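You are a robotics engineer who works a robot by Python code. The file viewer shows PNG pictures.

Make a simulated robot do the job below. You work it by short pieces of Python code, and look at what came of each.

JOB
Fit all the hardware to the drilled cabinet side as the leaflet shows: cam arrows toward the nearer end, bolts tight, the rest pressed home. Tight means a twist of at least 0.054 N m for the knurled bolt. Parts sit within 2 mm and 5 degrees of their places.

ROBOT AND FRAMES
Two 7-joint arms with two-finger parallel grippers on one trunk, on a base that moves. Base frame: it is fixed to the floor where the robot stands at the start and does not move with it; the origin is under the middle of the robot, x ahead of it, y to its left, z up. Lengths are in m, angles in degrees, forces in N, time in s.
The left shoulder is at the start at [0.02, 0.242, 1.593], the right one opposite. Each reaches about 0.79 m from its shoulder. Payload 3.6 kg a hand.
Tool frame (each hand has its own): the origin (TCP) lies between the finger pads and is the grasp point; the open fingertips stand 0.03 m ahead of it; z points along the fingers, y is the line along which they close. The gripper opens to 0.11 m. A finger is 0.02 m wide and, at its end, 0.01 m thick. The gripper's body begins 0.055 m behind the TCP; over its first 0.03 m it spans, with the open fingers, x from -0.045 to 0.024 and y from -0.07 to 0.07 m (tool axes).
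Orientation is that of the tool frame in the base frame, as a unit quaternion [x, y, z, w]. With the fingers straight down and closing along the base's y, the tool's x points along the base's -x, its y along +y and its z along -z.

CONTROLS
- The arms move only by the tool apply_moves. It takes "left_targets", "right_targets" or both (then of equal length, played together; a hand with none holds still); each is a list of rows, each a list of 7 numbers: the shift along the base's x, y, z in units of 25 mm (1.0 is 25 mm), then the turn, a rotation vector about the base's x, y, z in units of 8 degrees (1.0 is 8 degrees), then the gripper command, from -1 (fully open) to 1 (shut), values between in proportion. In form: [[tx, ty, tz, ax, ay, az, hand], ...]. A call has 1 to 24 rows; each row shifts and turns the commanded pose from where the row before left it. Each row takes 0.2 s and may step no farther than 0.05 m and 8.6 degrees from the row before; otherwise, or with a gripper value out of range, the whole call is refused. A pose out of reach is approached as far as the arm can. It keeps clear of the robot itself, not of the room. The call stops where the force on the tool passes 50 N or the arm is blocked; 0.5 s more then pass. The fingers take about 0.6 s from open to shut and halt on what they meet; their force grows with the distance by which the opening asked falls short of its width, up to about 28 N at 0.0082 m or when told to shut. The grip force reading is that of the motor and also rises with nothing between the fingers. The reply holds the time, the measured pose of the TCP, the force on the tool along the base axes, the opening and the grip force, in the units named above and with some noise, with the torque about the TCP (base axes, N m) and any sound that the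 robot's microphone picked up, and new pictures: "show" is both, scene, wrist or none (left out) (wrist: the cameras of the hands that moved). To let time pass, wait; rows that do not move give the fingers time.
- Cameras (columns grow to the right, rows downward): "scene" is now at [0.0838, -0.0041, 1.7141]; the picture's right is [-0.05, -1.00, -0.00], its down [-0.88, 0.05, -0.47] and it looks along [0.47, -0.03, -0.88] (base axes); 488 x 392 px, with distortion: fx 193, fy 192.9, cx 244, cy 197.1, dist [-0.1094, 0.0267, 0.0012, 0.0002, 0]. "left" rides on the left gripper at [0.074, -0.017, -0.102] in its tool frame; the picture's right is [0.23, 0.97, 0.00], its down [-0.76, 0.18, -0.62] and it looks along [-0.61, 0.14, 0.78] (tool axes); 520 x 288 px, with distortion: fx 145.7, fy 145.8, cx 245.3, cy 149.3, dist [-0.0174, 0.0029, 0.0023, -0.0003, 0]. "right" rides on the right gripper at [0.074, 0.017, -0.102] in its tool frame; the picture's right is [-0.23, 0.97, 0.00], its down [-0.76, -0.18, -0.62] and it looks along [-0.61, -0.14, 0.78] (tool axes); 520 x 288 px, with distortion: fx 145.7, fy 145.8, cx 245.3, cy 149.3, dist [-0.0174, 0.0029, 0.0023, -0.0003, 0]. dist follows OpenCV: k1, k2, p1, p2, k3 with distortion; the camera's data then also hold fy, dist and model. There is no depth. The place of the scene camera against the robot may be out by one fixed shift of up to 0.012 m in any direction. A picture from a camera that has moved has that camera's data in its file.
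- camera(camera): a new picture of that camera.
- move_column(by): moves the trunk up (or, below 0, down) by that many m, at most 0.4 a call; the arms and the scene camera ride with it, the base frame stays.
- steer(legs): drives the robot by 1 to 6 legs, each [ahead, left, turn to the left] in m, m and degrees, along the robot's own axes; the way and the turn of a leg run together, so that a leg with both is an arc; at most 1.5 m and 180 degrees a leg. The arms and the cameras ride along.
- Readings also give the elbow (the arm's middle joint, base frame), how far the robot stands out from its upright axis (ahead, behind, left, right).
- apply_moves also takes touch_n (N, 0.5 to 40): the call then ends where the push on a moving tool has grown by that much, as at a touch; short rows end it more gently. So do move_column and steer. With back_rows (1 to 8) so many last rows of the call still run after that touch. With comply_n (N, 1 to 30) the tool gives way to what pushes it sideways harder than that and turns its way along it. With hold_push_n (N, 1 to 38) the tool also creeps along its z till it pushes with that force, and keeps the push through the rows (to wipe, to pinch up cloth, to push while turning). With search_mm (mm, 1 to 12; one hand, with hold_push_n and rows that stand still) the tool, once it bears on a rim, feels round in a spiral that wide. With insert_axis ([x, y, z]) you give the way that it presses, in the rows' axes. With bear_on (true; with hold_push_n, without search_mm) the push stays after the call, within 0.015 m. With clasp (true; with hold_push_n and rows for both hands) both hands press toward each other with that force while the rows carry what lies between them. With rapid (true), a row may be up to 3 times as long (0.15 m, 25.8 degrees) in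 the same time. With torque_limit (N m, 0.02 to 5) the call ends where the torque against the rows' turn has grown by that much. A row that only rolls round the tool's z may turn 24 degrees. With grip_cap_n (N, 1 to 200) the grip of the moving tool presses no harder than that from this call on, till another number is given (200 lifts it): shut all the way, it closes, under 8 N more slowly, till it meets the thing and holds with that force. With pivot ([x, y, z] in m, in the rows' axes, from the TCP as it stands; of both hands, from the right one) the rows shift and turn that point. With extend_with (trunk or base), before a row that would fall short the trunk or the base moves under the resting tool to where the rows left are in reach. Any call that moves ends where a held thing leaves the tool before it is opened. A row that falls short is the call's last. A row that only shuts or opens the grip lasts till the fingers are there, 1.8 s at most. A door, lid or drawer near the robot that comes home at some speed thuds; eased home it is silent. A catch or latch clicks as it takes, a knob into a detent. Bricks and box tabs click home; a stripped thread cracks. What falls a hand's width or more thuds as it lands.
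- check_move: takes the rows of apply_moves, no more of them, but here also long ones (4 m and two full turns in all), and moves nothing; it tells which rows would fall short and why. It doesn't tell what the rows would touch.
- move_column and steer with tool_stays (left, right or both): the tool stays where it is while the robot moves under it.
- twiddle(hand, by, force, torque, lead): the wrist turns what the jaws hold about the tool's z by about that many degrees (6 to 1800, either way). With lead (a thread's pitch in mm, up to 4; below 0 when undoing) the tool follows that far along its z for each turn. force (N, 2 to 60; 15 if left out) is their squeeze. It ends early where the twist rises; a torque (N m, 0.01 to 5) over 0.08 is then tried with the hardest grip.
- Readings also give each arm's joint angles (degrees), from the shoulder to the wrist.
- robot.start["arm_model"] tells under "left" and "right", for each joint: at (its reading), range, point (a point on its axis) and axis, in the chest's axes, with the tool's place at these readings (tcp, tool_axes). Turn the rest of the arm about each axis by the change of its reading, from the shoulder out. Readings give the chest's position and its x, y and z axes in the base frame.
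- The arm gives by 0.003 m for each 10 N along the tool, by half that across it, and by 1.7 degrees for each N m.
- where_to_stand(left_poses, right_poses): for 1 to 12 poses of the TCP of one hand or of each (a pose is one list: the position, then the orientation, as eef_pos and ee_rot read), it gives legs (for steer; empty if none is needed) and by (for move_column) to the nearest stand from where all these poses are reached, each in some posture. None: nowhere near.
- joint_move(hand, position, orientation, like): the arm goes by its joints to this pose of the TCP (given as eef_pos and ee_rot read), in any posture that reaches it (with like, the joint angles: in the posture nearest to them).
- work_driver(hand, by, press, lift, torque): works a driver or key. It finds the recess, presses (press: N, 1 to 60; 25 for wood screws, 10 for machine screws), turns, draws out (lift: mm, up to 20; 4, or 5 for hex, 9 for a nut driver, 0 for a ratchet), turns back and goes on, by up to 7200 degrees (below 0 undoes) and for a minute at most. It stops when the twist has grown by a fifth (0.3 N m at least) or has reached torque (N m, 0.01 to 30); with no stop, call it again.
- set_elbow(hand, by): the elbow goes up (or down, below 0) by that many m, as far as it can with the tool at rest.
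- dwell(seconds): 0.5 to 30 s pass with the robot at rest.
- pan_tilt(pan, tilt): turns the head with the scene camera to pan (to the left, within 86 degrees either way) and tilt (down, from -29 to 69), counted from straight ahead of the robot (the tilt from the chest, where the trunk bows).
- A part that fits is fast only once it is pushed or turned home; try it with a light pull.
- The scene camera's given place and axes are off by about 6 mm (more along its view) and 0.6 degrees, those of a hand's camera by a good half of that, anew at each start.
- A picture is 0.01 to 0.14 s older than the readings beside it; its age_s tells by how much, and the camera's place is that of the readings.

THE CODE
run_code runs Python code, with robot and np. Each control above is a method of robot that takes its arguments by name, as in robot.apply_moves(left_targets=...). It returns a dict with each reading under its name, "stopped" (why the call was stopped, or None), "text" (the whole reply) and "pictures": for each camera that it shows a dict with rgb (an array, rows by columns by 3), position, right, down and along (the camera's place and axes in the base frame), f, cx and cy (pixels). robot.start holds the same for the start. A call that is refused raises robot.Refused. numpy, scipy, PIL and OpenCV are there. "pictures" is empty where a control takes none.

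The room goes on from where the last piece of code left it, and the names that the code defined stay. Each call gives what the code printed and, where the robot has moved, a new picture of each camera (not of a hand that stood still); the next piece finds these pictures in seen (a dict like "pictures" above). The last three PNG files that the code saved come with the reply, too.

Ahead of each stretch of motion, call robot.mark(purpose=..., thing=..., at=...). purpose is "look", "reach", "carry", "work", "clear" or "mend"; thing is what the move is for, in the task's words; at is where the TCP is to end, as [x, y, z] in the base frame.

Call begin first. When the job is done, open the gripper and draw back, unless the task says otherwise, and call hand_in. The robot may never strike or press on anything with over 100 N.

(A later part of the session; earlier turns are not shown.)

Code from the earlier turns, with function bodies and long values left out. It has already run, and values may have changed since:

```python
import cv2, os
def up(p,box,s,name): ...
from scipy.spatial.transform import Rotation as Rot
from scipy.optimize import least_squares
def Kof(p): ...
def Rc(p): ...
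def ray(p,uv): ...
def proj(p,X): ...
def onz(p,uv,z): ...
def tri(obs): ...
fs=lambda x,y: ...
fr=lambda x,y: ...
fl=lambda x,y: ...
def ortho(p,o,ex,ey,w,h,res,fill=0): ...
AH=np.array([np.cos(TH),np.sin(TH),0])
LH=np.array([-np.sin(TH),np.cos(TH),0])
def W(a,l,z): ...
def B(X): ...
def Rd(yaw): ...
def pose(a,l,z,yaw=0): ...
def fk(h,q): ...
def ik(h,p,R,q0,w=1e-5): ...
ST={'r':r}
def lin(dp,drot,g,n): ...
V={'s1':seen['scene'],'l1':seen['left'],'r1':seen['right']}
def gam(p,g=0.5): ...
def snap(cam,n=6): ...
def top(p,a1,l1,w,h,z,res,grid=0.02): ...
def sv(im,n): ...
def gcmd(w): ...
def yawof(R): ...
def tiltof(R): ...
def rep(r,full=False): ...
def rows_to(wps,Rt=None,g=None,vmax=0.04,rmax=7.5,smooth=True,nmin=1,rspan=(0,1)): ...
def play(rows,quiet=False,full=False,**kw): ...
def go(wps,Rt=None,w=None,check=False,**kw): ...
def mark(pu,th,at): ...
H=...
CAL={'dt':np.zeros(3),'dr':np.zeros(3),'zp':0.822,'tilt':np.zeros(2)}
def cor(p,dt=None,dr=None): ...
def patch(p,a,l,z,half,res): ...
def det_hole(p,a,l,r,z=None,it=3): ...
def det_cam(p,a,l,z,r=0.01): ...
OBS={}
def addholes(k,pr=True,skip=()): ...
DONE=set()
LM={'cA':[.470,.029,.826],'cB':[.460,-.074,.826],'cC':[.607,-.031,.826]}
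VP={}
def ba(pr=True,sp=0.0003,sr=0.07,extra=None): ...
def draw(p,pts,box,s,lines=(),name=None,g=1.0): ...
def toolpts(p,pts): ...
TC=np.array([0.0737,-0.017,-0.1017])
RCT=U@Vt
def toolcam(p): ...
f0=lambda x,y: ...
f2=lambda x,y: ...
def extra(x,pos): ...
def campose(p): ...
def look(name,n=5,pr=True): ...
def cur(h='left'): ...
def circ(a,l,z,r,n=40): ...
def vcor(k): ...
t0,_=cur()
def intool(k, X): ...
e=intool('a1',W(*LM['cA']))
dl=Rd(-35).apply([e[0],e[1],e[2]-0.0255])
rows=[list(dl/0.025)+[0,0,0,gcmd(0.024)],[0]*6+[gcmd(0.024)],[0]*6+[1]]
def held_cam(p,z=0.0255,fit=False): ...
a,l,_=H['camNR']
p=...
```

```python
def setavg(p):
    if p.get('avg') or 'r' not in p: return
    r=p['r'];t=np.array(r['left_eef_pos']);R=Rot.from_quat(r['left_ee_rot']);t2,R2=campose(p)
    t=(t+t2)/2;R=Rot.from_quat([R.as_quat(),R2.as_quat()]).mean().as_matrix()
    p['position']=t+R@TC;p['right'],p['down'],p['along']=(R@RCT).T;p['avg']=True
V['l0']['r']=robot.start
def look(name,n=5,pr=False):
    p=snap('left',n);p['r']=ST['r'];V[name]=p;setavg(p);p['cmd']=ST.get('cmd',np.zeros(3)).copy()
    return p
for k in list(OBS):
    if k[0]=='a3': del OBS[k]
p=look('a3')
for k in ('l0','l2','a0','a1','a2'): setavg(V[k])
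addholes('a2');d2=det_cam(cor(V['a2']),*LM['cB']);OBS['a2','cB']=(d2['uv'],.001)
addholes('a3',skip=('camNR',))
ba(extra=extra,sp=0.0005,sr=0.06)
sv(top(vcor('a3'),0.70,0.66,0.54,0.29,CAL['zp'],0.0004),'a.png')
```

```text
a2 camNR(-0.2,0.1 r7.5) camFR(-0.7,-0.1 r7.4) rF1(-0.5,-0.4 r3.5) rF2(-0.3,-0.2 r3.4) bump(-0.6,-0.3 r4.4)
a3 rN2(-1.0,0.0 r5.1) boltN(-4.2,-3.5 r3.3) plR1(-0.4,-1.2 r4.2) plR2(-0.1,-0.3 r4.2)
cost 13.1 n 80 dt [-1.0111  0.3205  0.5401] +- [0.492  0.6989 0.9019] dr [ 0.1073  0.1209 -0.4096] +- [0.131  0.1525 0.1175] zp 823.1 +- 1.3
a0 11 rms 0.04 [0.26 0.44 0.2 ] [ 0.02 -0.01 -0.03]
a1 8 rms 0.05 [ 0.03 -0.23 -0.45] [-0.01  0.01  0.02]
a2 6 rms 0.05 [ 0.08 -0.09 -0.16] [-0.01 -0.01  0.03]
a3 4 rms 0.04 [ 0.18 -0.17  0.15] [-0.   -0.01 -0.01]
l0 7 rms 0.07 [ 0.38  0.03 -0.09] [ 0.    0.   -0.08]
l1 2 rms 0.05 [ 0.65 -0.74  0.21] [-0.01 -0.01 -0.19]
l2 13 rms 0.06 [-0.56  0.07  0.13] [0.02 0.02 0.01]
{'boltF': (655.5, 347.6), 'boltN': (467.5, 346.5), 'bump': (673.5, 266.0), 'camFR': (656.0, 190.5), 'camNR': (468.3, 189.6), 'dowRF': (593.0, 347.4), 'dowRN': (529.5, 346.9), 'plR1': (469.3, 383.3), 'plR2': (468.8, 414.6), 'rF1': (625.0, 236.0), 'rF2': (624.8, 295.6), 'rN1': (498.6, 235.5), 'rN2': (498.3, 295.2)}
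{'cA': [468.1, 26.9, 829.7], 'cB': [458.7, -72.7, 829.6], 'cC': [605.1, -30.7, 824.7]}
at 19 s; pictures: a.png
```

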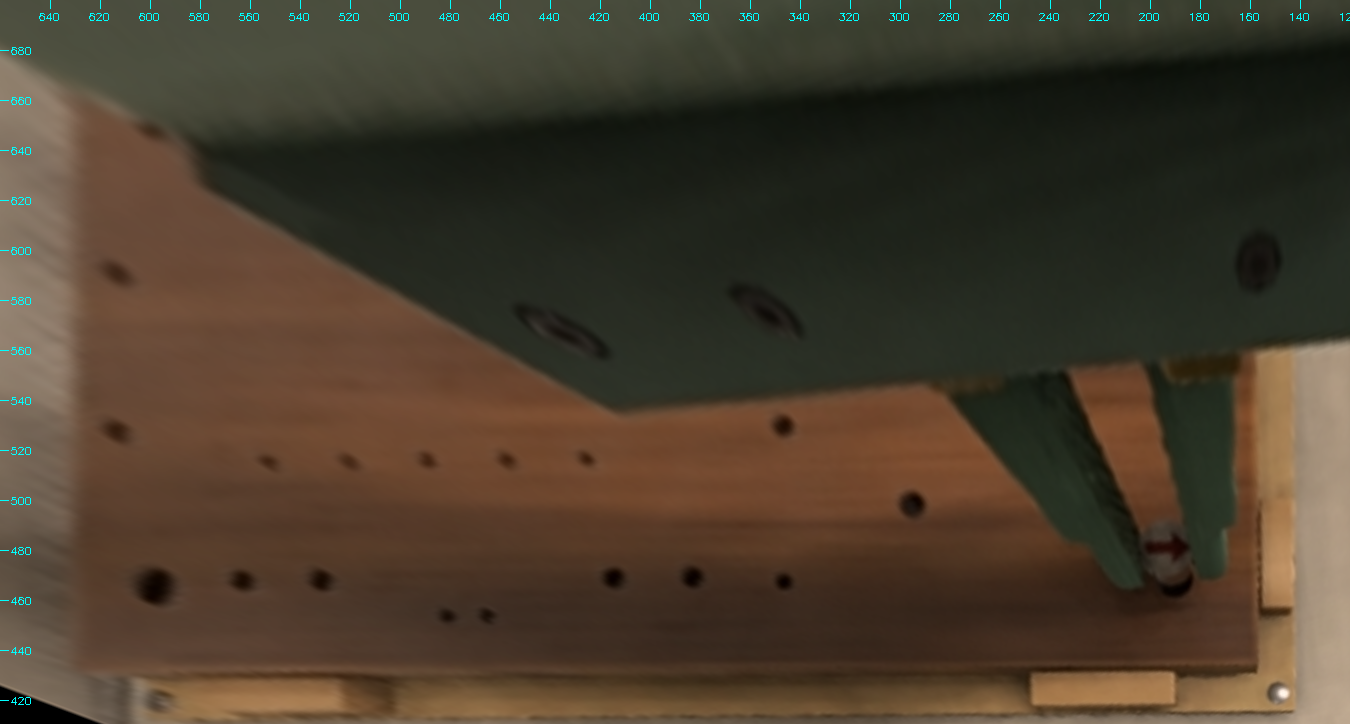

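```python
upd={'camNL':(465,598),'plL2':(468,563),'plL1':(468,531.5),'ca1':(454,465),'ca2':(454,481),'dowLN':(527,613),'dowLF':(591,613),'camFL':(653,598)}
for i in range(5): upd['pN%d'%i]=(516,552-31.7*i);upd['pF%d'%i]=(654.5,553-31.7*i)
for n,v in upd.items(): H[n][:2]=[v[0]/1e3,v[1]/1e3]
def vpose(k):
    q=vcor(k);tcm=toolcam(q);R=Rc(q)@Rc(tcm).T;return q['position']-R@tcm['position'],Rot.from_matrix(R)
t,R=vpose('a3');print(B(t)*1e3,yawof(R),tiltof(R))
part=t+R.apply([0.0007,0.0003,0.036]);err=np.array(H['camNR'][:2])-B(part)[:2];print('err',err*1e3)
def step(d,g=None,rot=(0,0,0)): return list(W(*d)/0.025)+list(W(*rot)/8)+[ST['g'] if g is None else g]
mark('carry','cam',(H['camNR'][0],H['camNR'][1],0.853))
rows=[step((err[0],err[1],-0.004))]+[step((0,0,-0.004))]*6
r=play(rows,touch_n=6)
p=look('a4')
draw(cor(p),[],(200,80,300,160),10,[],'a.png',g=0.6);
```

```text
[467.9021 188.5758 873.087 ] 5.776479588355713 [0.0092 0.2081]
err [1.1381 0.6926]
t 21.2 pos [470.1 190.6 853.3] yaw 5.7 tilt [-0.06  0.22] F [0.2 0.7 1.1] T [-0.    0.03 -0.03] w 17.5 gf 27.4 stop stopped in row 7 (left hand): the force on the tool changed by as much as was asked; the commanded pose now lies on the row's line, as far along as the tool got
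   >> left joints allow a turn about the tool's z of: [330.0, -40.0] | stopped in row 7 (left hand): the force on the tool changed by as much as was asked; the commanded pose now lies on the row's line, as far along as the tool got
at 21 s; pictures: scene, left, a.png
```

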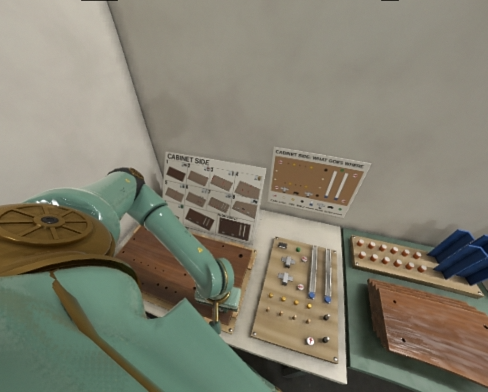

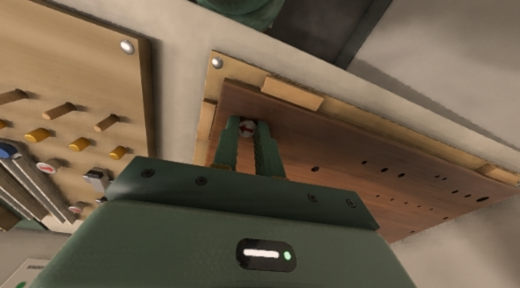

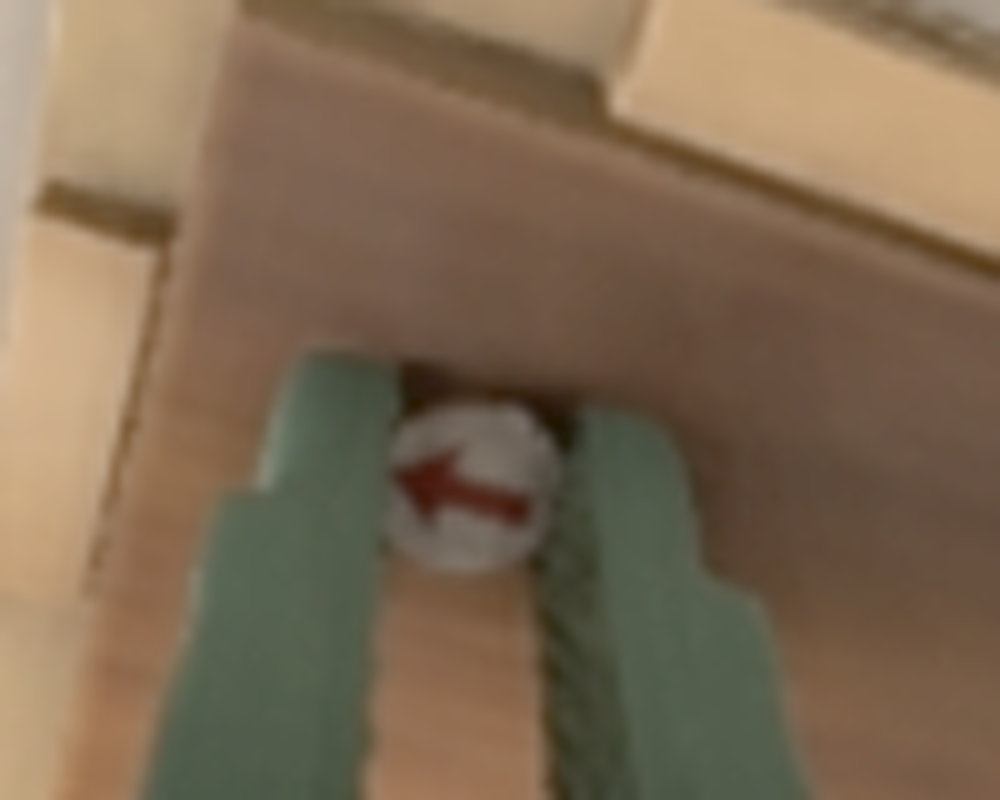

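```python
addholes('a4',skip=('camNR',))
ZT=[0.8232]
mark('work','cam',(H['camNR'][0],H['camNR'][1],0.863))
r=play([step((0,0,0.0005),gcmd(0.026)),step((0,0,0.001),gcmd(0.026)),step((0,0,0.009),gcmd(0.026))])
p=look('a5');addholes('a5',skip=('camNR',));DONE.add('camNR')
ba(extra=extra,sp=0.0005,sr=0.06,pr=False)
q=vcor('a5');a,l,_=H['camNR']
for z in (0.824,0.826,0.828):
    d=det_cam(q,a,l,z);print(z,(d['a']-a)*1e3,(d['l']-l)*1e3,d['r']*1e3,d['ang'],d['res'])
draw(q,[],(200,80,300,160),10,[],'a.png',g=0.6);
```

```text
a4 camNL(1.2,-1.7 r7.6) rN2(0.2,-0.6 r5.0) boltN(0.5,-0.6 r3.2) plR1(0.2,-1.0 r4.1) plR2(0.4,-0.7 r4.2) plL1(0.3,-1.5 r4.5) plL2(0.5,-1.0 r4.6)
t 22.2 pos [470.  189.3 865.6] yaw 5.7 tilt [-0.06  0.22] F [-1.2  0.3  0.3] T [0.03 0.02 0.  ] w 25.5 gf 0.0 stop None
   >> left joints allow a turn about the tool's z of: [330.0, -30.0]
a5 camNL(1.6,1.2 r7.6) rN2(0.6,-0.4 r5.0) boltN(0.6,0.0 r3.2) plR1(0.5,0.1 r4.0) plR2(0.7,0.5 r4.2) plL1(0.7,0.6 r4.4) plL2(0.8,1.4 r4.8)
0.824 0.9843938502084315 1.0935716690935737 9.55400439690921 -90.49802097255042 0.1411981547389876
0.826 0.008921702045805446 0.7366536458722206 9.422466711642516 -90.49192574712391 0.12755892017954523
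0.828 -0.9751674082484341 0.38802941738641517 9.285825952691978 -90.49989302003128 0.12376011266776454
at 22 s; pictures: scene, left, a.png
```

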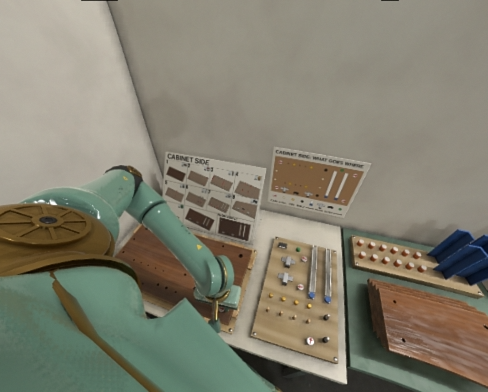

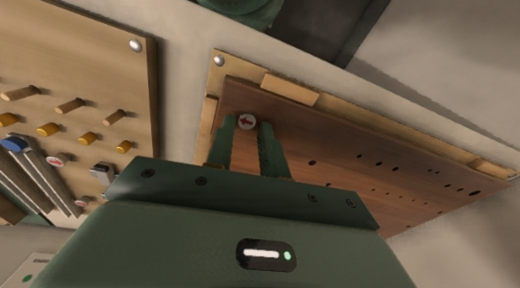

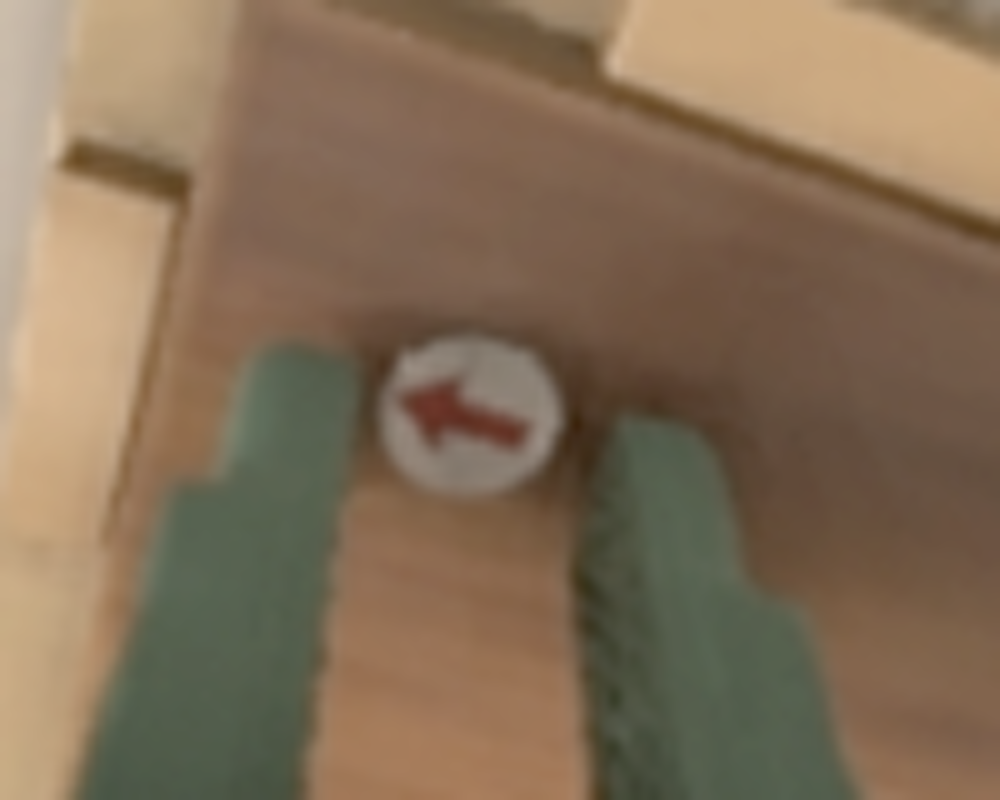

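```python
mark('work','cam',(H['camNR'][0],H['camNR'][1],0.855))
r=play([step((-0.0008,0,-0.001),gcmd(0.002)),step((0,0,-0.002),gcmd(0.002))]+[step((0,0,-0.003),gcmd(0.002))]*4,touch_n=3)
p=look('a6');addholes('a6',pr=False)
r=play([step((0,0,0))]*7,hold_push_n=22)
p=look('a7');addholes('a7',pr=False)
ba(extra=extra,sp=0.0005,sr=0.06,pr=False)
for k in ('a4','a5','a6','a7'): print(k,B(vpose(k)[0])*1e3)
```

```text
t 23.8 pos [469.4 189.7 854.9] yaw 5.7 tilt [-0.06  0.22] F [-1.   0.   0.8] T [-0.01 -0.01  0.01] w 0.0 gf 19.2 stop stopped in row 6 (left hand): the force on the tool changed by as much as was asked; the commanded pose now lies on the row's line, as far along as the tool got
   >> left joints allow a turn about the tool's z of: [330.0, -40.0] | stopped in row 6 (left hand): the force on the tool changed by as much as was asked; the commanded pose now lies on the row's line, as far along as the tool got
t 25.4 pos [469.4 189.7 854.6] yaw 5.7 tilt [0.08 0.14] F [ 0.6  1.4 21.1] T [0.03 0.01 0.01] w 0.0 gf 19.5 stop None
   >> left_mean force: [1.23, 0.72, 19.44] | left joints allow a turn about the tool's z of: [330.0, -40.0]
a4 [469.9444 190.0893 853.094 ]
a5 [470.438  190.0326 864.3486]
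a6 [469.8845 189.2736 854.9477]
a7 [469.8389 189.2306 854.9309]
at 25 s; pictures: scene, left
```

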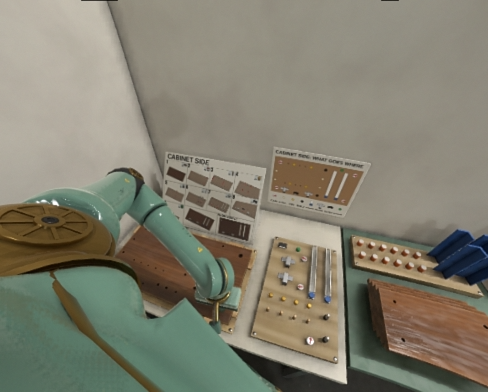

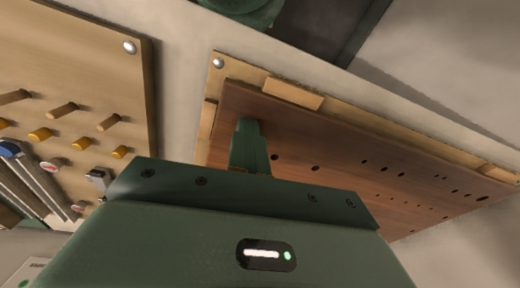

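```python
import time
g=(LM['cB'][0],LM['cB'][1],0.880)
mark('reach','cam',(g[0],g[1],0.8552))
r=go([(0.4697,0.1895,0.905),(g[0],g[1],0.915),g],-40,w=0.028,check=True,full=True,rspan=(0.15,0.85))
p=look('b0');addholes('b0')
d=det_cam(cor(p),*LM['cB']);print(d)
draw(cor(p),[W(*LM['cB'])],(170,60,320,180),8,[],'a.png',g=0.6);
```

```text
t 28.1 pos [459.3 -72.  872.4] yaw -39.8 tilt [0.15 0.21] F [-0.5  0.3  0.2] T [ 0.01 -0.02 -0.01] w 28.1 gf 0.1 stop None
   >> left joints allow a turn about the tool's z of: [280.0, -60.0]
   q [62.8, 11.2, -103.4, 99.5, 84.2, -93.5, 107.8] elbow [0.572 0.18  1.139] chest [0.2033 0.0459 1.305 ] [0.1917, -0.02, -47.3]
b0 camFR(-0.7,-1.6 r7.4)
{'a': np.float64(0.4590053152766728), 'l': np.float64(-0.07395851362577634), 'r': np.float64(0.009341095030417662), 'uv': array([243.8727, 121.5131]), 'ang': np.float64(-2.91562196465854), 'res': np.float64(0.1288140747471153), 'off': array([ 0.0015, -0.    ])}
at 28 s; pictures: scene, left, a.png
```

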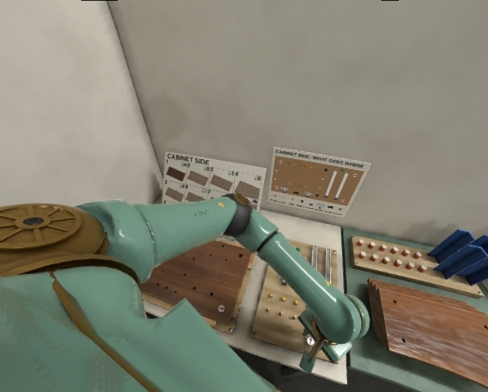

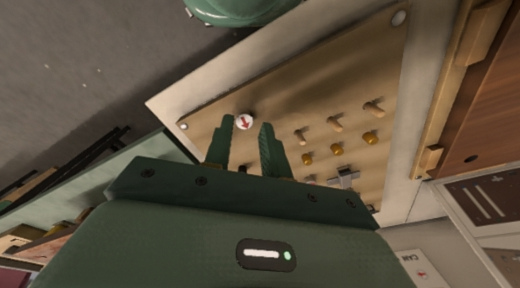

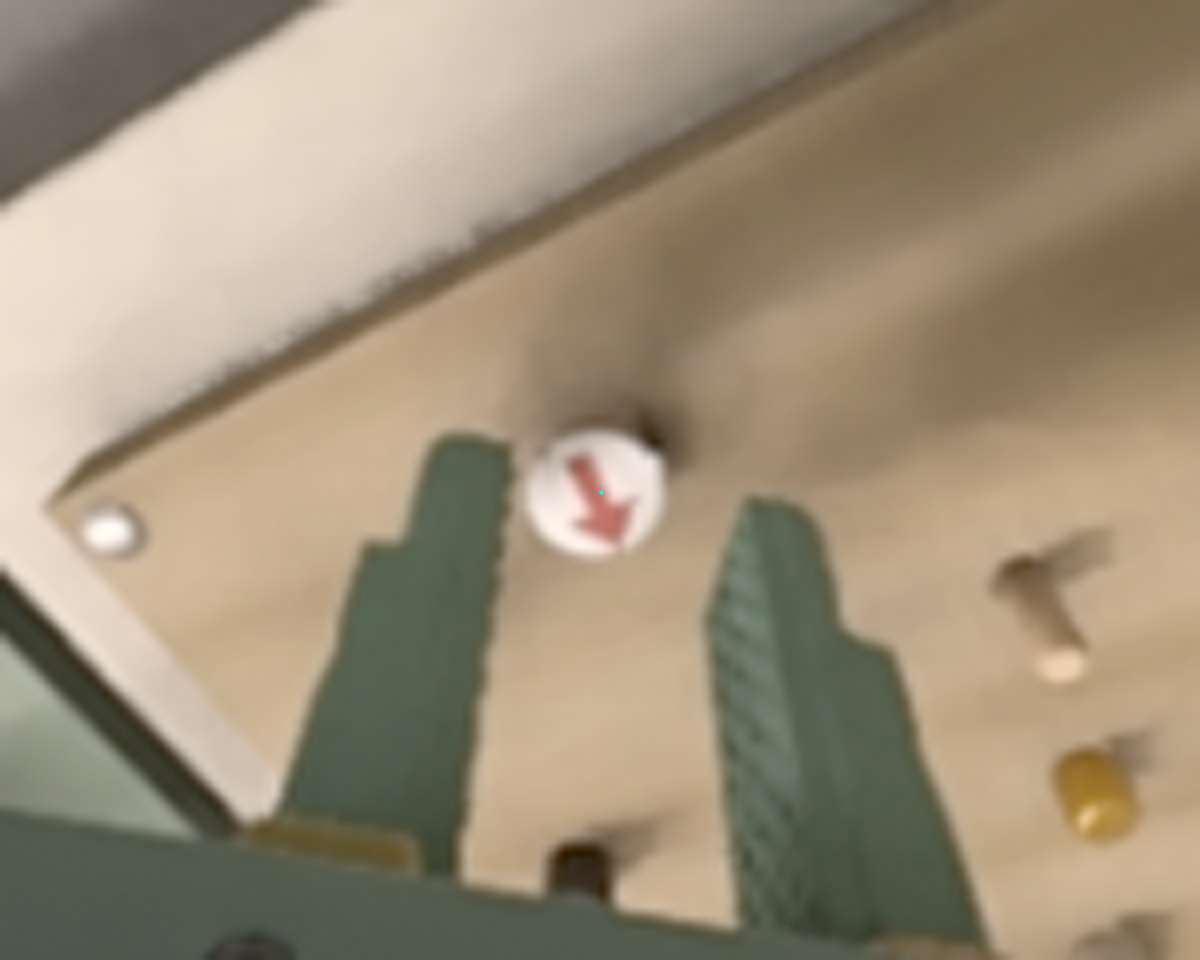

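```python
def cur(h='left'):
    r=ST['r'];t=np.array(r['left_eef_pos']);R=Rot.from_quat(r['left_ee_rot'])
    t2,R2=campose(robot.camera(camera='left')['pictures']['left'])
    t=(t+t2)/2;F=np.array(r['left_force'])
    if np.linalg.norm(F)>3: t=t-F*np.array([0.00015,0.00015,0.00033])
    return t,Rot.from_quat([R.as_quat(),R2.as_quat()]).mean()
OBS['b0','cB']=(d['uv'],.001)
ba(extra=extra,sp=0.0005,sr=0.06,pr=False)
def pick(k,X,depth,wopen,n=None,**kw):
    # X: world point (top of part) consistent with view k; depth: fingertips this far below it
    t,R=vpose(k);dl=B(X-(t+R.apply([0,0,0.03-depth])));print('shift',dl*1e3)
    n=n or max(2,int(np.ceil(abs(dl[2])/0.009)))
    f=np.diff(np.sin(np.linspace(0,np.pi/2,n+1)))*0.6+0.4/n;fx=np.zeros(n);fx[0]=1
    rows=[step((dl[0]*fx[i],dl[1]*fx[i],dl[2]*f[i]),gcmd(wopen)) for i in range(n)]+[step((0,0,0),gcmd(wopen)),step((0,0,0),1)]
    return play(rows,**kw)
mark('reach','cam',(LM['cB'][0],LM['cB'][1],0.8556))
r=pick('b0',W(*LM['cB']),0.004,0.026)
p=look('b1');hc=held_cam(p,0.026)
draw(cor(p),toolpts(p,[[0,0,.026]]),(200,90,300,170),10,[],'a.png',g=0.6);
```

```text
shift [ -0.4791  -2.1729 -16.6501]
t 29.4 pos [459.1 -73.6 856.3] yaw -39.9 tilt [0.07 0.45] F [-0.7  1.   0.4] T [ 0.01  0.   -0.02] w 17.6 gf 27.9 stop None
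   >> left_mean force: [0.33, 0.34, 0.02] | left joints allow a turn about the tool's z of: [280.0, -70.0]
held cam fwd -0.52 left 0.21 r 9.36 ang 38.0 res 0.15
at 29 s; pictures: scene, left, a.png
```

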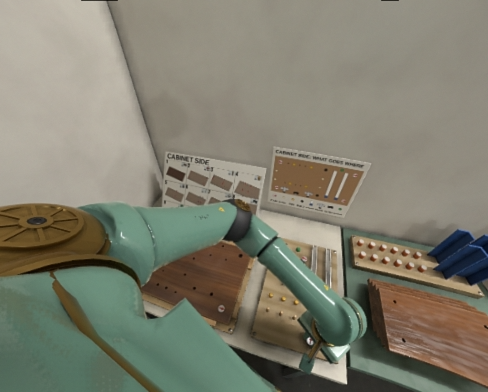

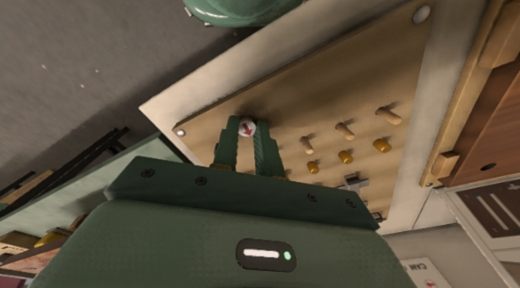

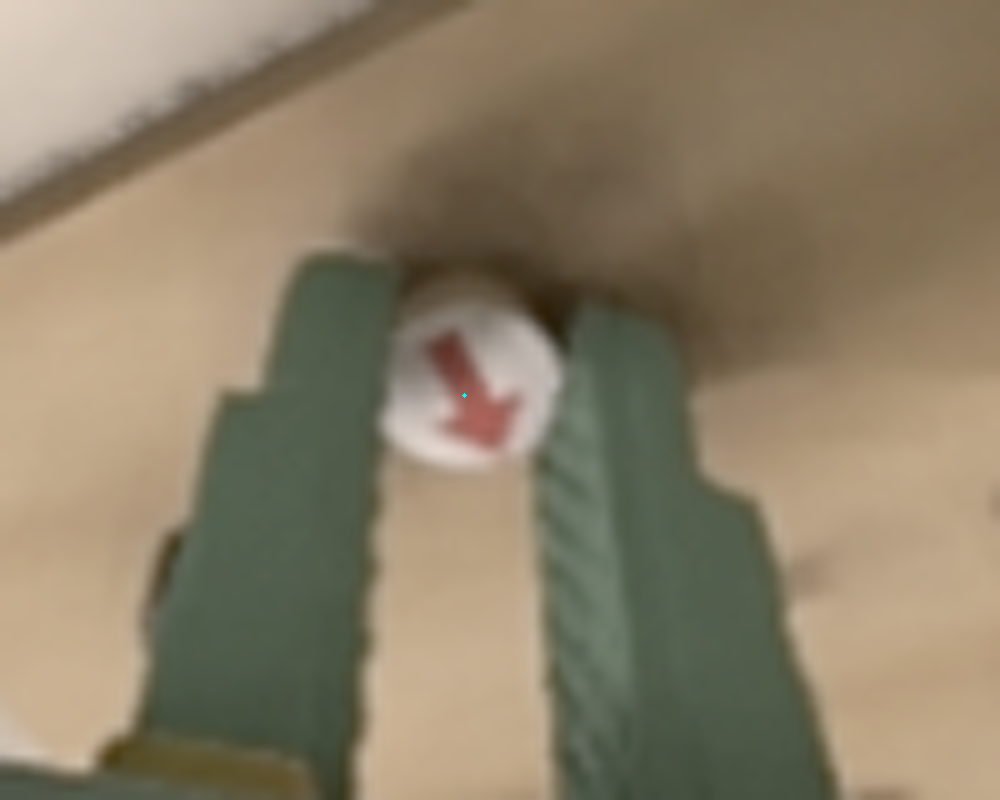

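```python
a,l,_=H['camFR'];t0=B(cur()[0])
mark('carry','cam',(a,l,0.853))
r=go([(t0[0],t0[1],0.915),(a,l,0.915),(a,l,0.876)],-127.3,check=True,full=True,rspan=(0.15,0.92))
p=look('b2');hc=held_cam(p,0.026)
addholes('b2',skip=('camFR',))
ba(extra=extra,sp=0.0005,sr=0.06)
q=vcor('b2')
draw(q,[],(200,80,300,160),10,[circ(a,l,CAL['zp'],0.0075)],'a.png',g=0.6);
up(p,None,2.5,'b.png')
```

```text
t 33.1 pos [655.8 188.6 875.9] yaw -127.2 tilt [-0.3  0.2] F [-0.4  0.1 -0.9] T [0.02 0.04 0.01] w 17.6 gf 28.6 stop None
   >> left joints allow a turn about the tool's z of: [140.0, -200.0]
   q [63.8, 58.9, -97.3, 103.5, 86.2, -74.3, -30.9] elbow [0.565 0.425 1.207] chest [0.2033 0.0462 1.305 ] [0.1917, -0.02, -47.2]
held cam fwd -0.31 left 0.39 r 9.40 ang 35.9 res 0.20
b2 rN1(3.4,0.7 r5.0) rN2(3.1,0.5 r5.0) rF1(3.6,1.1 r3.2) bump(3.3,1.1 r4.2)
cost 31.2 n 143 dt [-1.0556  0.7983  0.1977] +- [0.3216 0.4426 0.5957] dr [-0.048   0.0327 -0.359 ] +- [0.083  0.0806 0.0768] zp 822.8 +- 0.4
a1 8 rms 0.06 [ 0.21 -0.41 -0.62] [-0.01  0.01  0.02]
a2 6 rms 0.07 [ 0.25 -0.25 -0.34] [-0.01 -0.01  0.03]
a3 4 rms 0.04 [ 0.16 -0.4  -0.03] [-0.01 -0.   -0.02]
a4 7 rms 0.04 [-0.33  0.02 -0.01] [0.02 0.01 0.01]
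a5 7 rms 0.06 [-0.09  0.36 -0.48] [-0.02  0.02  0.01]
a6 7 rms 0.05 [ 0.52 -0.29  0.54] [ 0.   -0.04 -0.01]
a7 7 rms 0.05 [-0.1   0.1   0.11] [ 0.01 -0.   -0.  ]
b0 2 rms 0.09 [0.12 0.46 0.02] [ 0.02 -0.02  0.  ]
b2 4 rms 0.02 [-0.32  0.11  0.15] [ 0.    0.02 -0.01]
l0 7 rms 0.07 [-0.65 -0.28 -0.03] [-0.    0.   -0.02]
l1 2 rms 0.06 [-0.15 -0.39  0.31] [-0.03 -0.01 -0.19]
l2 13 rms 0.06 [-0.7  -0.08  0.55] [0.01 0.02 0.01]
{'boltF': (658.1, 348.4), 'boltN': (468.9, 347.3), 'bump': (676.4, 266.7), 'camFR': (658.6, 190.6), 'camNL': (467.7, 600.4), 'camNR': (469.5, 189.7), 'dowRF': (595.1, 348.1), 'dowRN': (531.2, 347.5), 'plL1': (469.8, 533.3), 'plL2': (469.9, 565.7), 'plR1': (470.7, 384.2), 'plR2': (470.4, 415.9), 'rF1': (627.8, 236.5), 'rF2': (627.2, 296.2), 'rN1': (500.0, 235.7), 'rN2': (499.8, 295.5)}
{'cA': [469.0, 26.3, 829.8], 'cB': [459.4, -73.9, 829.7], 'cC': [606.2, -31.7, 825.6]}
at 33 s; pictures: scene, left, a.png, b.png
```

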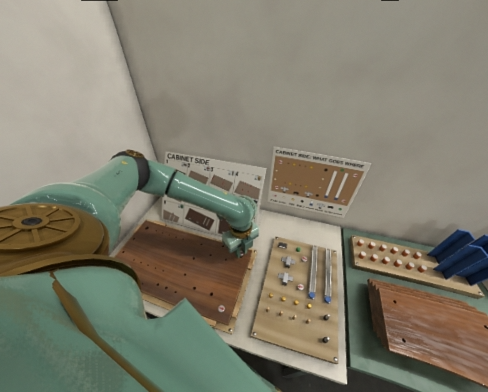

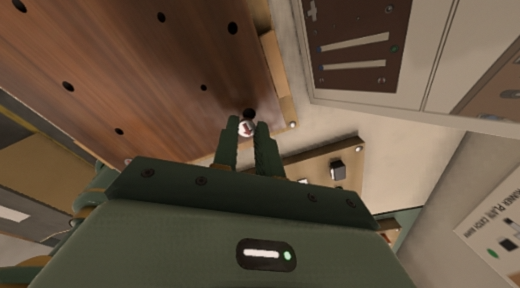

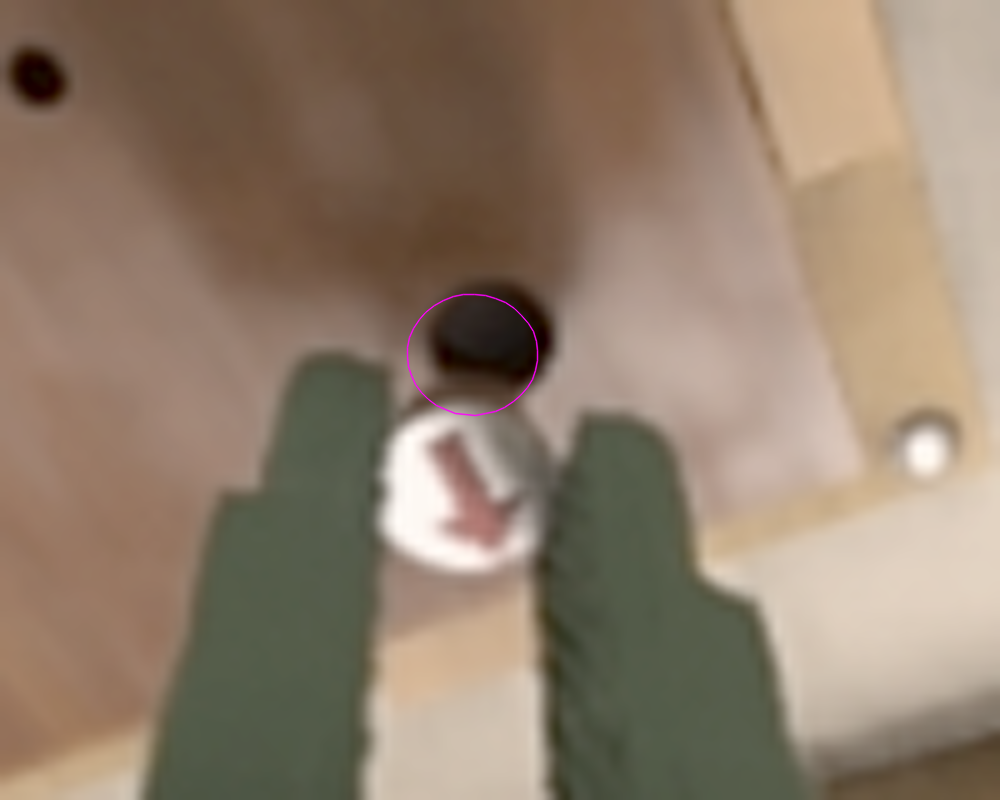

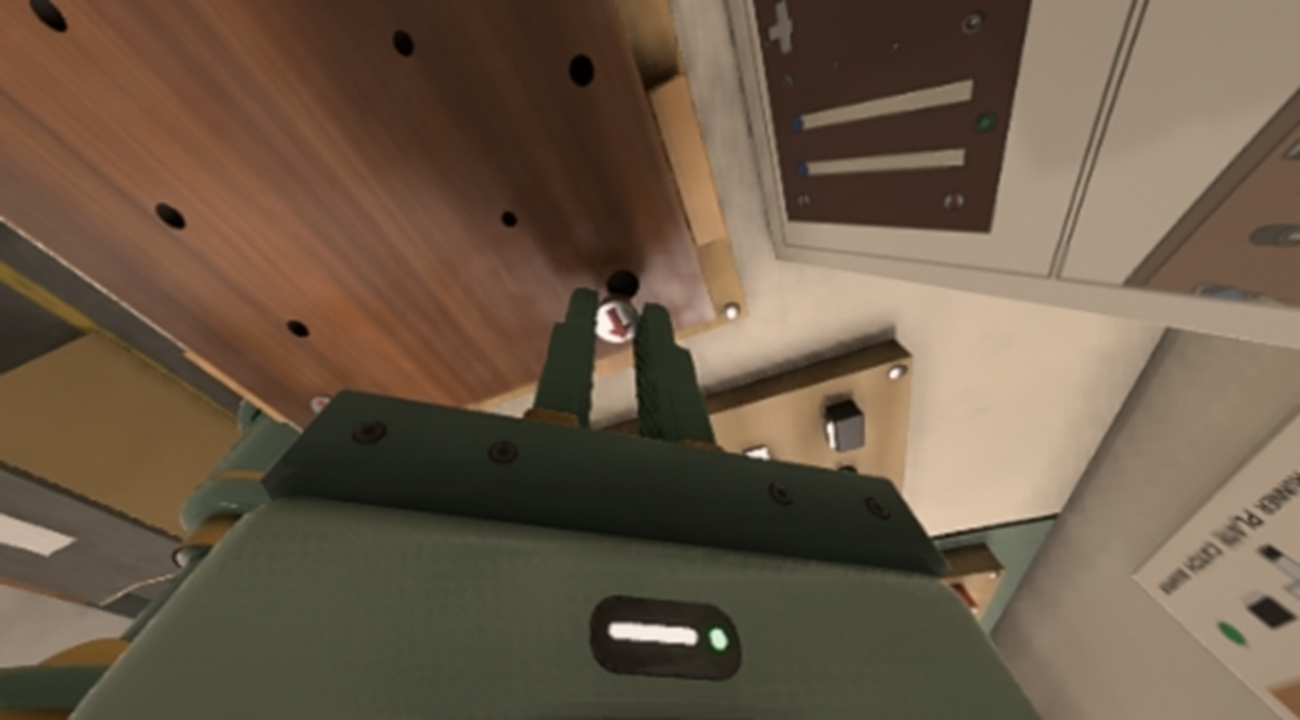

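```python
def lower(k,tgt,off,ztarget,dyaw=0,touch=6,dz=0.004,over=0.008,**kw):
    # off: part point in the tool frame
    t,R=vpose(k);tl=tiltof(R);rot=np.array([-tl[1],tl[0],dyaw]) if np.abs(tl).max()>0.25 else np.array([0,0,dyaw])
    R2=Rot.from_rotvec(np.radians(W(*rot)))*R
    err=np.array(tgt[:2])-B(t+R2.apply(off))[:2];print('err',err*1e3,'z',round(t[2]*1e3,1),'yaw %.1f'%yawof(R),'tilt',tl,'->',tiltof(R2))
    n=int(np.ceil((t[2]-ztarget+over)/dz))
    rows=[step((err[0],err[1],-0.002),rot=rot)]+[step((0,0,-dz))]*n
    return play(rows,touch_n=touch,**kw)
def rep(r,full=False):
    R=Rot.from_quat(r['left_ee_rot']);st=r['stopped']
    if st and 'as much as was asked' in st: st='touch '+st[8:18]
    print('t',r['t'],'pos',(B(r['left_eef_pos'])*1000).round(1),'yaw %.1f'%yawof(R),'tilt',tiltof(R).round(2),'F',B(r['left_force']).round(1),'T',B(r['left_ft_torque']).round(2),'w %.1f'%(r['left_width']*1000),'gf',r['left_finger_force'],'stop',st)
    std=('t:','left_e','left_fo','left_ft','left_wi','left_fi','left_jo','right_','trunk tr','robot x','stands','chest','head pan','left joints allow','stopped in row')
    ex=[l for l in r['text'].split('\n') if not l.startswith(std)]
    if ex: print('   >>',' | '.join(ex))
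    if full: print('   q',r['left_joint angles'],'elbow',B(r['left_elbow']).round(3),'chest',B(r['chest position']).round(4))
r=lower('b2',H['camFR'],[0.0004,0.0003,0.036],0.853,dyaw=0.3)
DONE.add('camFR')
def pnp(name,skip=(),pr=True):
    p=look(name);q0=cor(p);obs=[]
    for n,(a,l,r_) in H.items():
        if n in DONE or n in skip: continue
        d=det_hole(q0,a,l,r_)
        if d: obs.append((n,d))
    known={n for k,n in OBS}
    use=[(n,d) for n,d in obs if n in known]
    for n,d in obs: OBS[name,n]=(d['uv'],d['px'])
    if use:
        X=np.array([W(H[n][0],H[n][1],CAL['zp']) for n,d in use]);UV=np.array([d['uv'] for n,d in use]);sg=np.array([0.13+(0.25 if d['px']>0.0025 else 0) for n,d in use])[:,None]
        def f(v):
            VP[name]=v;return np.r_[((proj(vcor(name),X)-UV)/sg).ravel(),v[:3]/0.0005,v[3:]/np.radians(0.06)]
        s=least_squares(f,np.zeros(6),x_scale=1e-3,loss='soft_l1',f_scale=2);VP[name]=s.x;rms=np.sqrt(((proj(vcor(name),X)-UV)**2).mean())
    else: VP[name]=np.zeros(6);rms=0
    t,R=vpose(name)
    if pr: print(name,'pose',(B(t)*1e3).round(2),'yaw %.1f'%yawof(R),'n',len(use),'rms %.2f'%rms,'corr',(B(VP[name][:3])*1e3).round(2))
    return p
p=pnp('b3')
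if vpose('b3')[0][2]<0.8548:
    mark('work','cam',(H['camFR'][0],H['camFR'][1],0.855))
    r=play([step((0,0,0.0005),gcmd(0.026)),step((0,0,0.001),gcmd(0.026)),step((0,0,0.008),gcmd(0.026))])
    p=pnp('b4');q=vcor('b4');a,l,_=H['camFR']
    for z in (0.825,0.827):
        d=det_cam(q,a,l,z);print(z,(d['a']-a)*1e3,(d['l']-l)*1e3,d['r']*1e3,d['ang'],d['res'])
draw(cor(p),[],(200,80,300,160),8,[],'a.png',g=0.6);
```

```text
err [2.7618 1.3937] z 875.6 yaw -127.3 tilt [-0.3002  0.1987] -> [-0.0005 -0.0008]
t 35.2 pos [657.9 190.8 854. ] yaw -127.1 tilt [ 0.48 -0.06] F [ 1.7  0.7 -0.9] T [ 0.07 -0.07 -0.04] w 17.6 gf 28.2 stop touch in row 8 (
b3 pose [658.57 190.94 854.01] yaw -127.2 n 4 rms 0.06 corr [-0.11  0.07  0.14]
t 36.4 pos [658.3 190.2 863.5] yaw -127.4 tilt [-0.18 -0.14] F [ 0.6 -0.5  0.1] T [-0.02  0.01 -0.02] w 26.7 gf 0.1 stop None
b4 pose [658.35 190.5  862.77] yaw -127.3 n 4 rms 0.05 corr [ 0.18  0.44 -0.11]
0.825 0.39041851532239935 0.49634883568122623 9.424904523359901 -90.78158937727596 0.07614648870084198
0.827 0.8094486391938549 1.4822532495537277 9.29247959444996 -90.78120586687851 0.09259711807654662
at 36 s; pictures: scene, left, a.png
```

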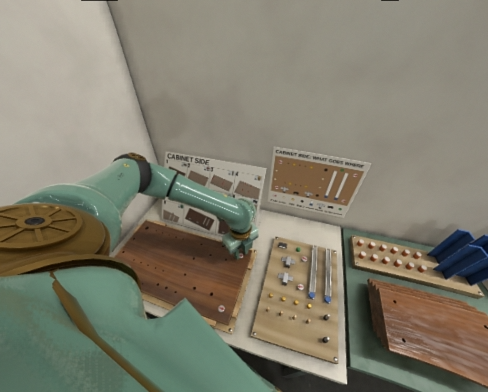

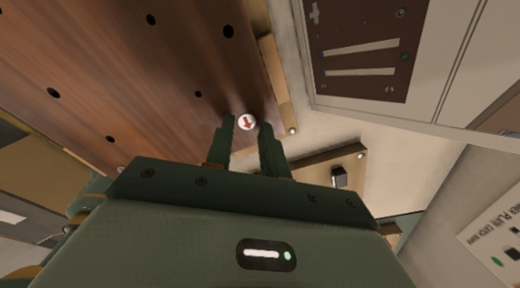

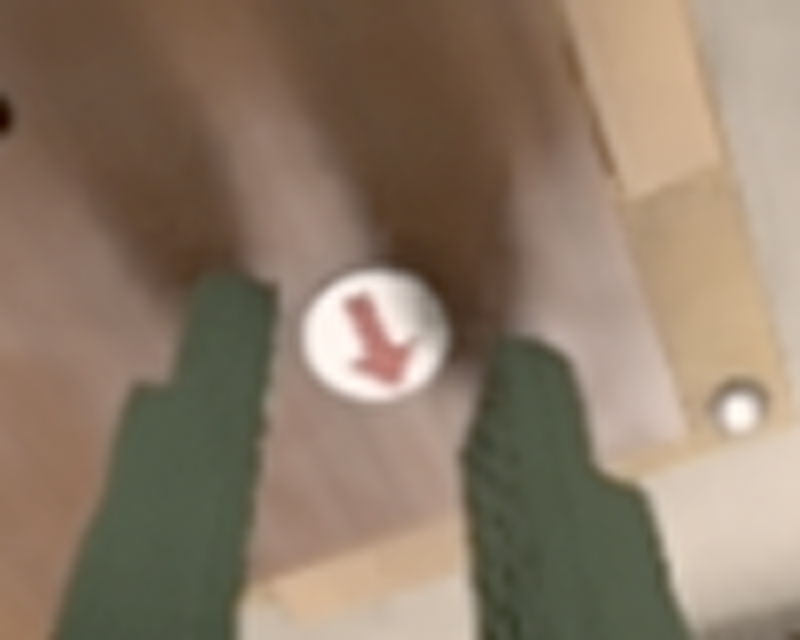

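```python
def press(ztop,force=16,dxy=(0,0)):
    z=cur()[0][2];g=gcmd(0.003);n=int(np.ceil((z-0.003-(ztop+0.03)+0.3e-3*force+0.004)/0.0025))
    return play([step((dxy[0],dxy[1],-0.001),g),step((0,0,-0.002),g)]+[step((0,0,-0.0025),g)]*n,touch_n=force)
r=press(0.825);p=pnp('b5')
tc=toolcam(V['b5'])
for uv in [(133,157),(106,192),(357,192),(379,226),(115,200),(60,288),(420,288)]:
    print(uv,[(onz(tc,uv,z)[:2]*1e3).round(0) for z in (-0.055,-0.065,-0.075)])
ims=[]
for k in ('a3','a4','l1','a0'):
    q=vcor(k);ims.append(draw(q,[],(260,0,520,288),2.5,[[W(a,l,z) for a in np.linspace(0.0,0.9,10)] for l,z in ((0.68,0.0),(0.68,0.08))]+[[W(a,0.68,0.795) for a in np.linspace(0.41,0.9,10)]],g=0.6))
sv(np.vstack([np.hstack(ims[:2]),np.hstack(ims[2:])]),'a.png')
```

```text
t 38.4 pos [658.5 191.4 856.1] yaw -127.4 tilt [-0.09 -0.07] F [ 1.4 -0.2  2.4] T [ 0.05 -0.07  0.03] w 3.0 gf 0.0 stop touch in row 8 (
b5 pose [658.68 190.88 855.65] yaw -127.2 n 4 rms 0.06 corr [ 0.07  0.07 -0.02]
(133, 157) [array([ 21., -56.]), array([ 32., -48.]), array([ 43., -40.])]
(106, 192) [array([-11., -77.]), array([  7., -64.]), array([ 25., -52.])]
(357, 192) [array([22., 56.]), array([33., 41.]), array([43., 25.])]
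(379, 226) [array([-10., 101.]), array([ 8., 76.]), array([25., 50.])]
(115, 200) [array([-18., -74.]), array([  1., -62.]), array([ 20., -50.])]
(60, 288) [array([-368., -270.]), array([-274., -217.]), array([-180., -163.])]
(420, 288) [array([-198.,  371.]), array([-141.,  288.]), array([-83., 205.])]
at 38 s; pictures: scene, left, a.png
```

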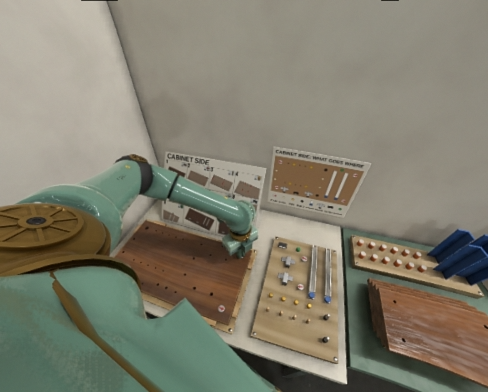

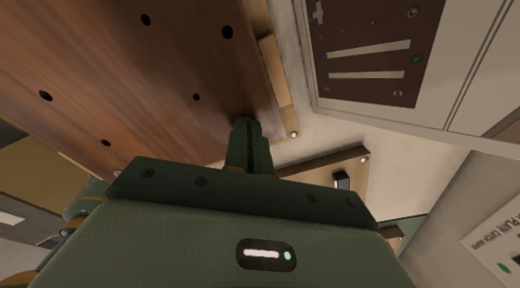

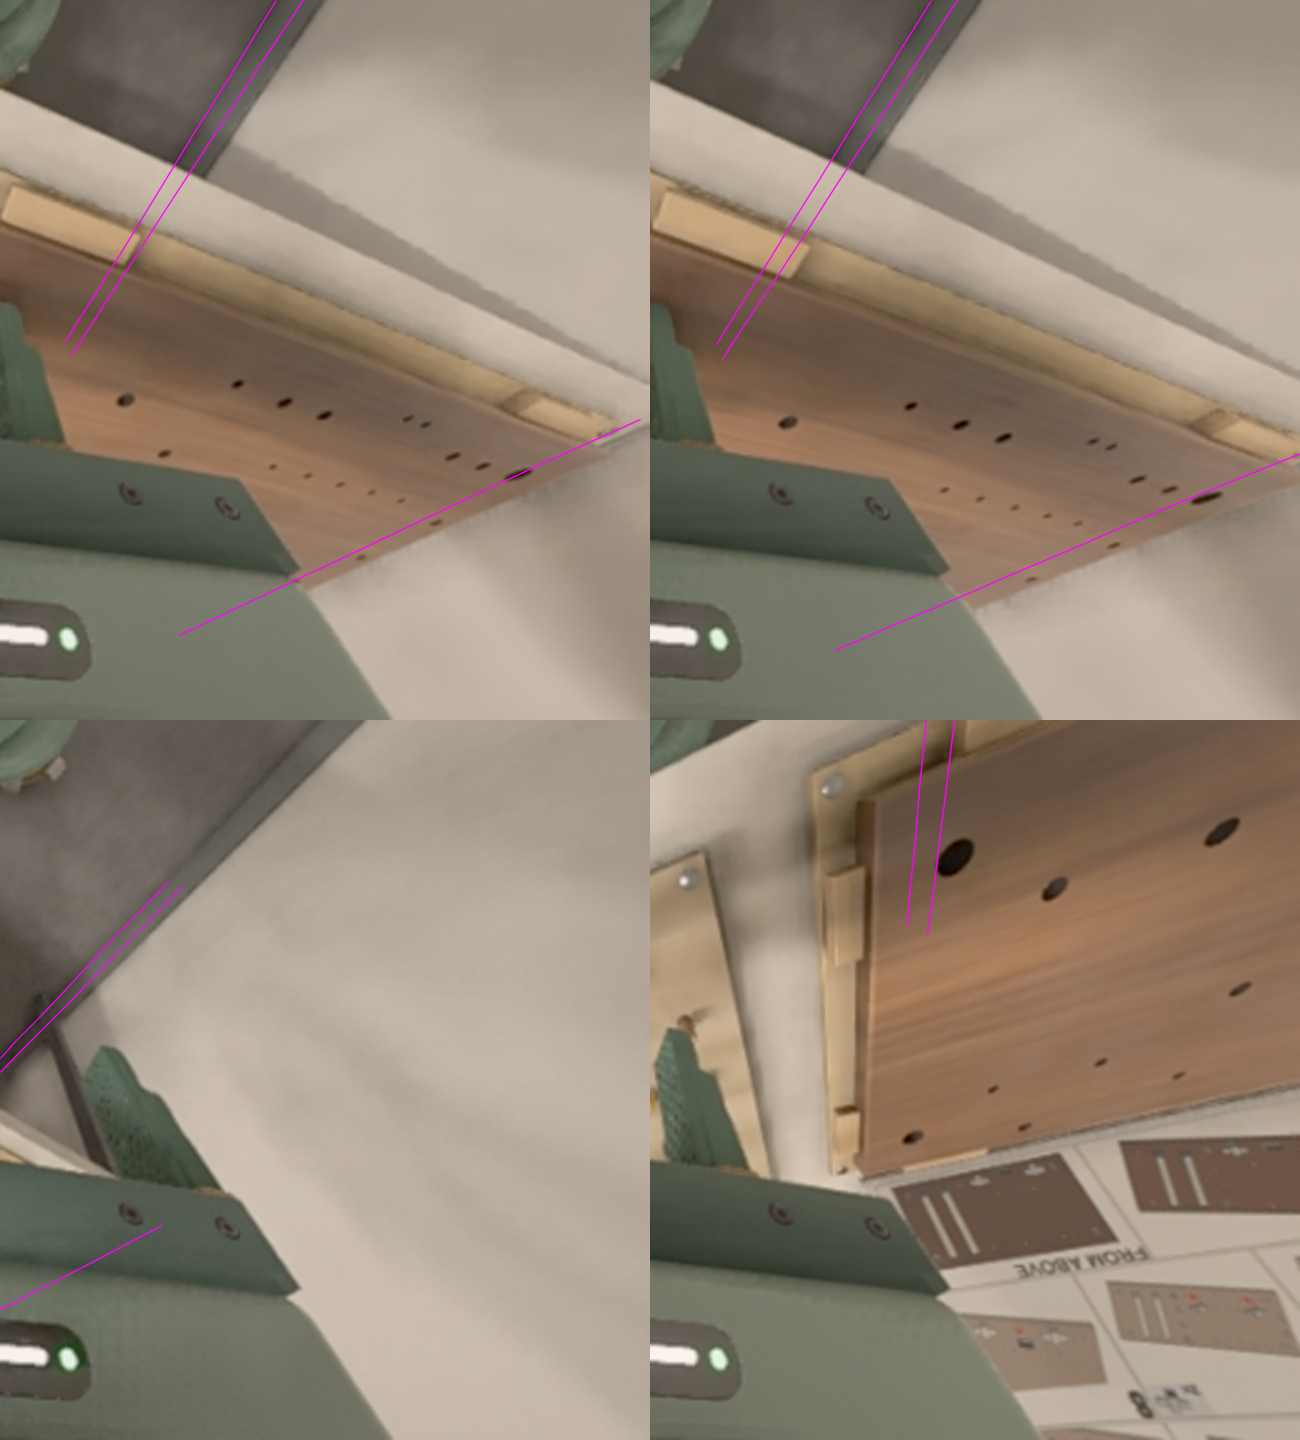

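```python
from scipy.ndimage import gaussian_filter1d
ls=np.arange(0.55,0.95,0.002)
import matplotlib;matplotlib.use('Agg');import matplotlib.pyplot as plt
fig,ax=plt.subplots(2,1,figsize=(12,9))
for k,ar in (('l0',(0.15,0.35)),('l1',(0.0,0.3)),('a3',(0.1,0.3)),('a4',(0.1,0.3)),('r0',(0.2,0.38)),('r1',(0.2,0.38)),('s1',(0.2,0.38))):
    q=vcor(k) if k[0] in 'la' else V[k]
    aa,ll=np.meshgrid(np.linspace(*ar,40),ls,indexing='ij');uv=proj(q,(aa[...,None]*AH+ll[...,None]*LH).reshape(-1,3)).reshape(40,-1,2).astype(np.float32)
    im=cv2.remap(q['rgb'].astype(np.float32),uv[...,0],uv[...,1],cv2.INTER_LINEAR);pr=im.mean(0)
    ax[0].plot(ls,np.log(pr.mean(1)+1),label=k);ax[1].plot(ls,(pr[:,1]-pr[:,0])/(pr.sum(1)+1),label=k)
    g=gaussian_filter1d(pr.mean(1),1,order=1);e=ls[g.argmax()];print(k,B(q['position']).round(3),'top edge',round(e,3))
ax[0].legend();ax[0].grid();ax[1].grid();plt.savefig('a.png')
sv(np.hstack([top(vcor(k),0.82,0.12,0.3,0.42,0.83,0.0006) for k in ('l2','b0','a3')]),'b.png')
```

```text
Traceback (most recent call last):
  File "code34", line 4, in <module>
    import matplotlib;matplotlib.use('Agg');import matplotlib.pyplot as plt
    ^^^^^^^^^^^^^^^^^
ModuleNotFoundError: No module named 'matplotlib'
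at 38 s; pictures: none, as the robot has not moved
```

```python
strips=[]
for k,ar in (('l0',(0.15,0.35)),('l1',(0.0,0.3)),('a3',(0.1,0.3)),('a4',(0.1,0.3)),('r0',(0.2,0.38)),('r1',(0.2,0.38)),('s1',(0.2,0.38))):
    q=vcor(k) if k[0] in 'la' else V[k]
    aa,ll=np.meshgrid(np.linspace(*ar,40),ls,indexing='ij');uv=proj(q,(aa[...,None]*AH+ll[...,None]*LH).reshape(-1,3)).reshape(40,-1,2).astype(np.float32)
    im=cv2.remap(q['rgb'].astype(np.float32),uv[...,0],uv[...,1],cv2.INTER_LINEAR);pr=im.mean(0)
    g=gaussian_filter1d(pr.mean(1),1,order=1);e=ls[g.argmax()];print(k,B(q['position']).round(3),'top edge',round(e,3))
    s_=cv2.resize(np.clip(im*2.2,0,255).astype(np.uint8),None,fx=6,fy=2.5)
    for l in np.arange(0.56,0.95,0.02): x=int((l-0.55)/0.002*6+3);cv2.line(s_,(x,0),(x,8),(255,0,0));cv2.putText(s_,'%d'%round(l*100),(x-8,20),0,0.4,(255,0,0))
    strips.append(s_)
sv(np.vstack(strips),'a.png')
sv(np.hstack([top(vcor(k),0.82,0.12,0.3,0.42,0.83,0.0006) for k in ('l2','a3')]),'b.png')
```

```text
l0 [0.239 0.134 1.221] top edge 0.754
l1 [0.195 0.164 1.091] top edge 0.756
a3 [0.397 0.163 0.975] top edge 0.768
a4 [0.399 0.165 0.955] top edge 0.77
r0 [ 0.378 -0.151  1.204] top edge 0.784
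r1 [ 0.344 -0.275  1.055] top edge 0.818
s1 [0.104 0.04  1.427] top edge 0.784
at 38 s; pictures: a.png, b.png
```

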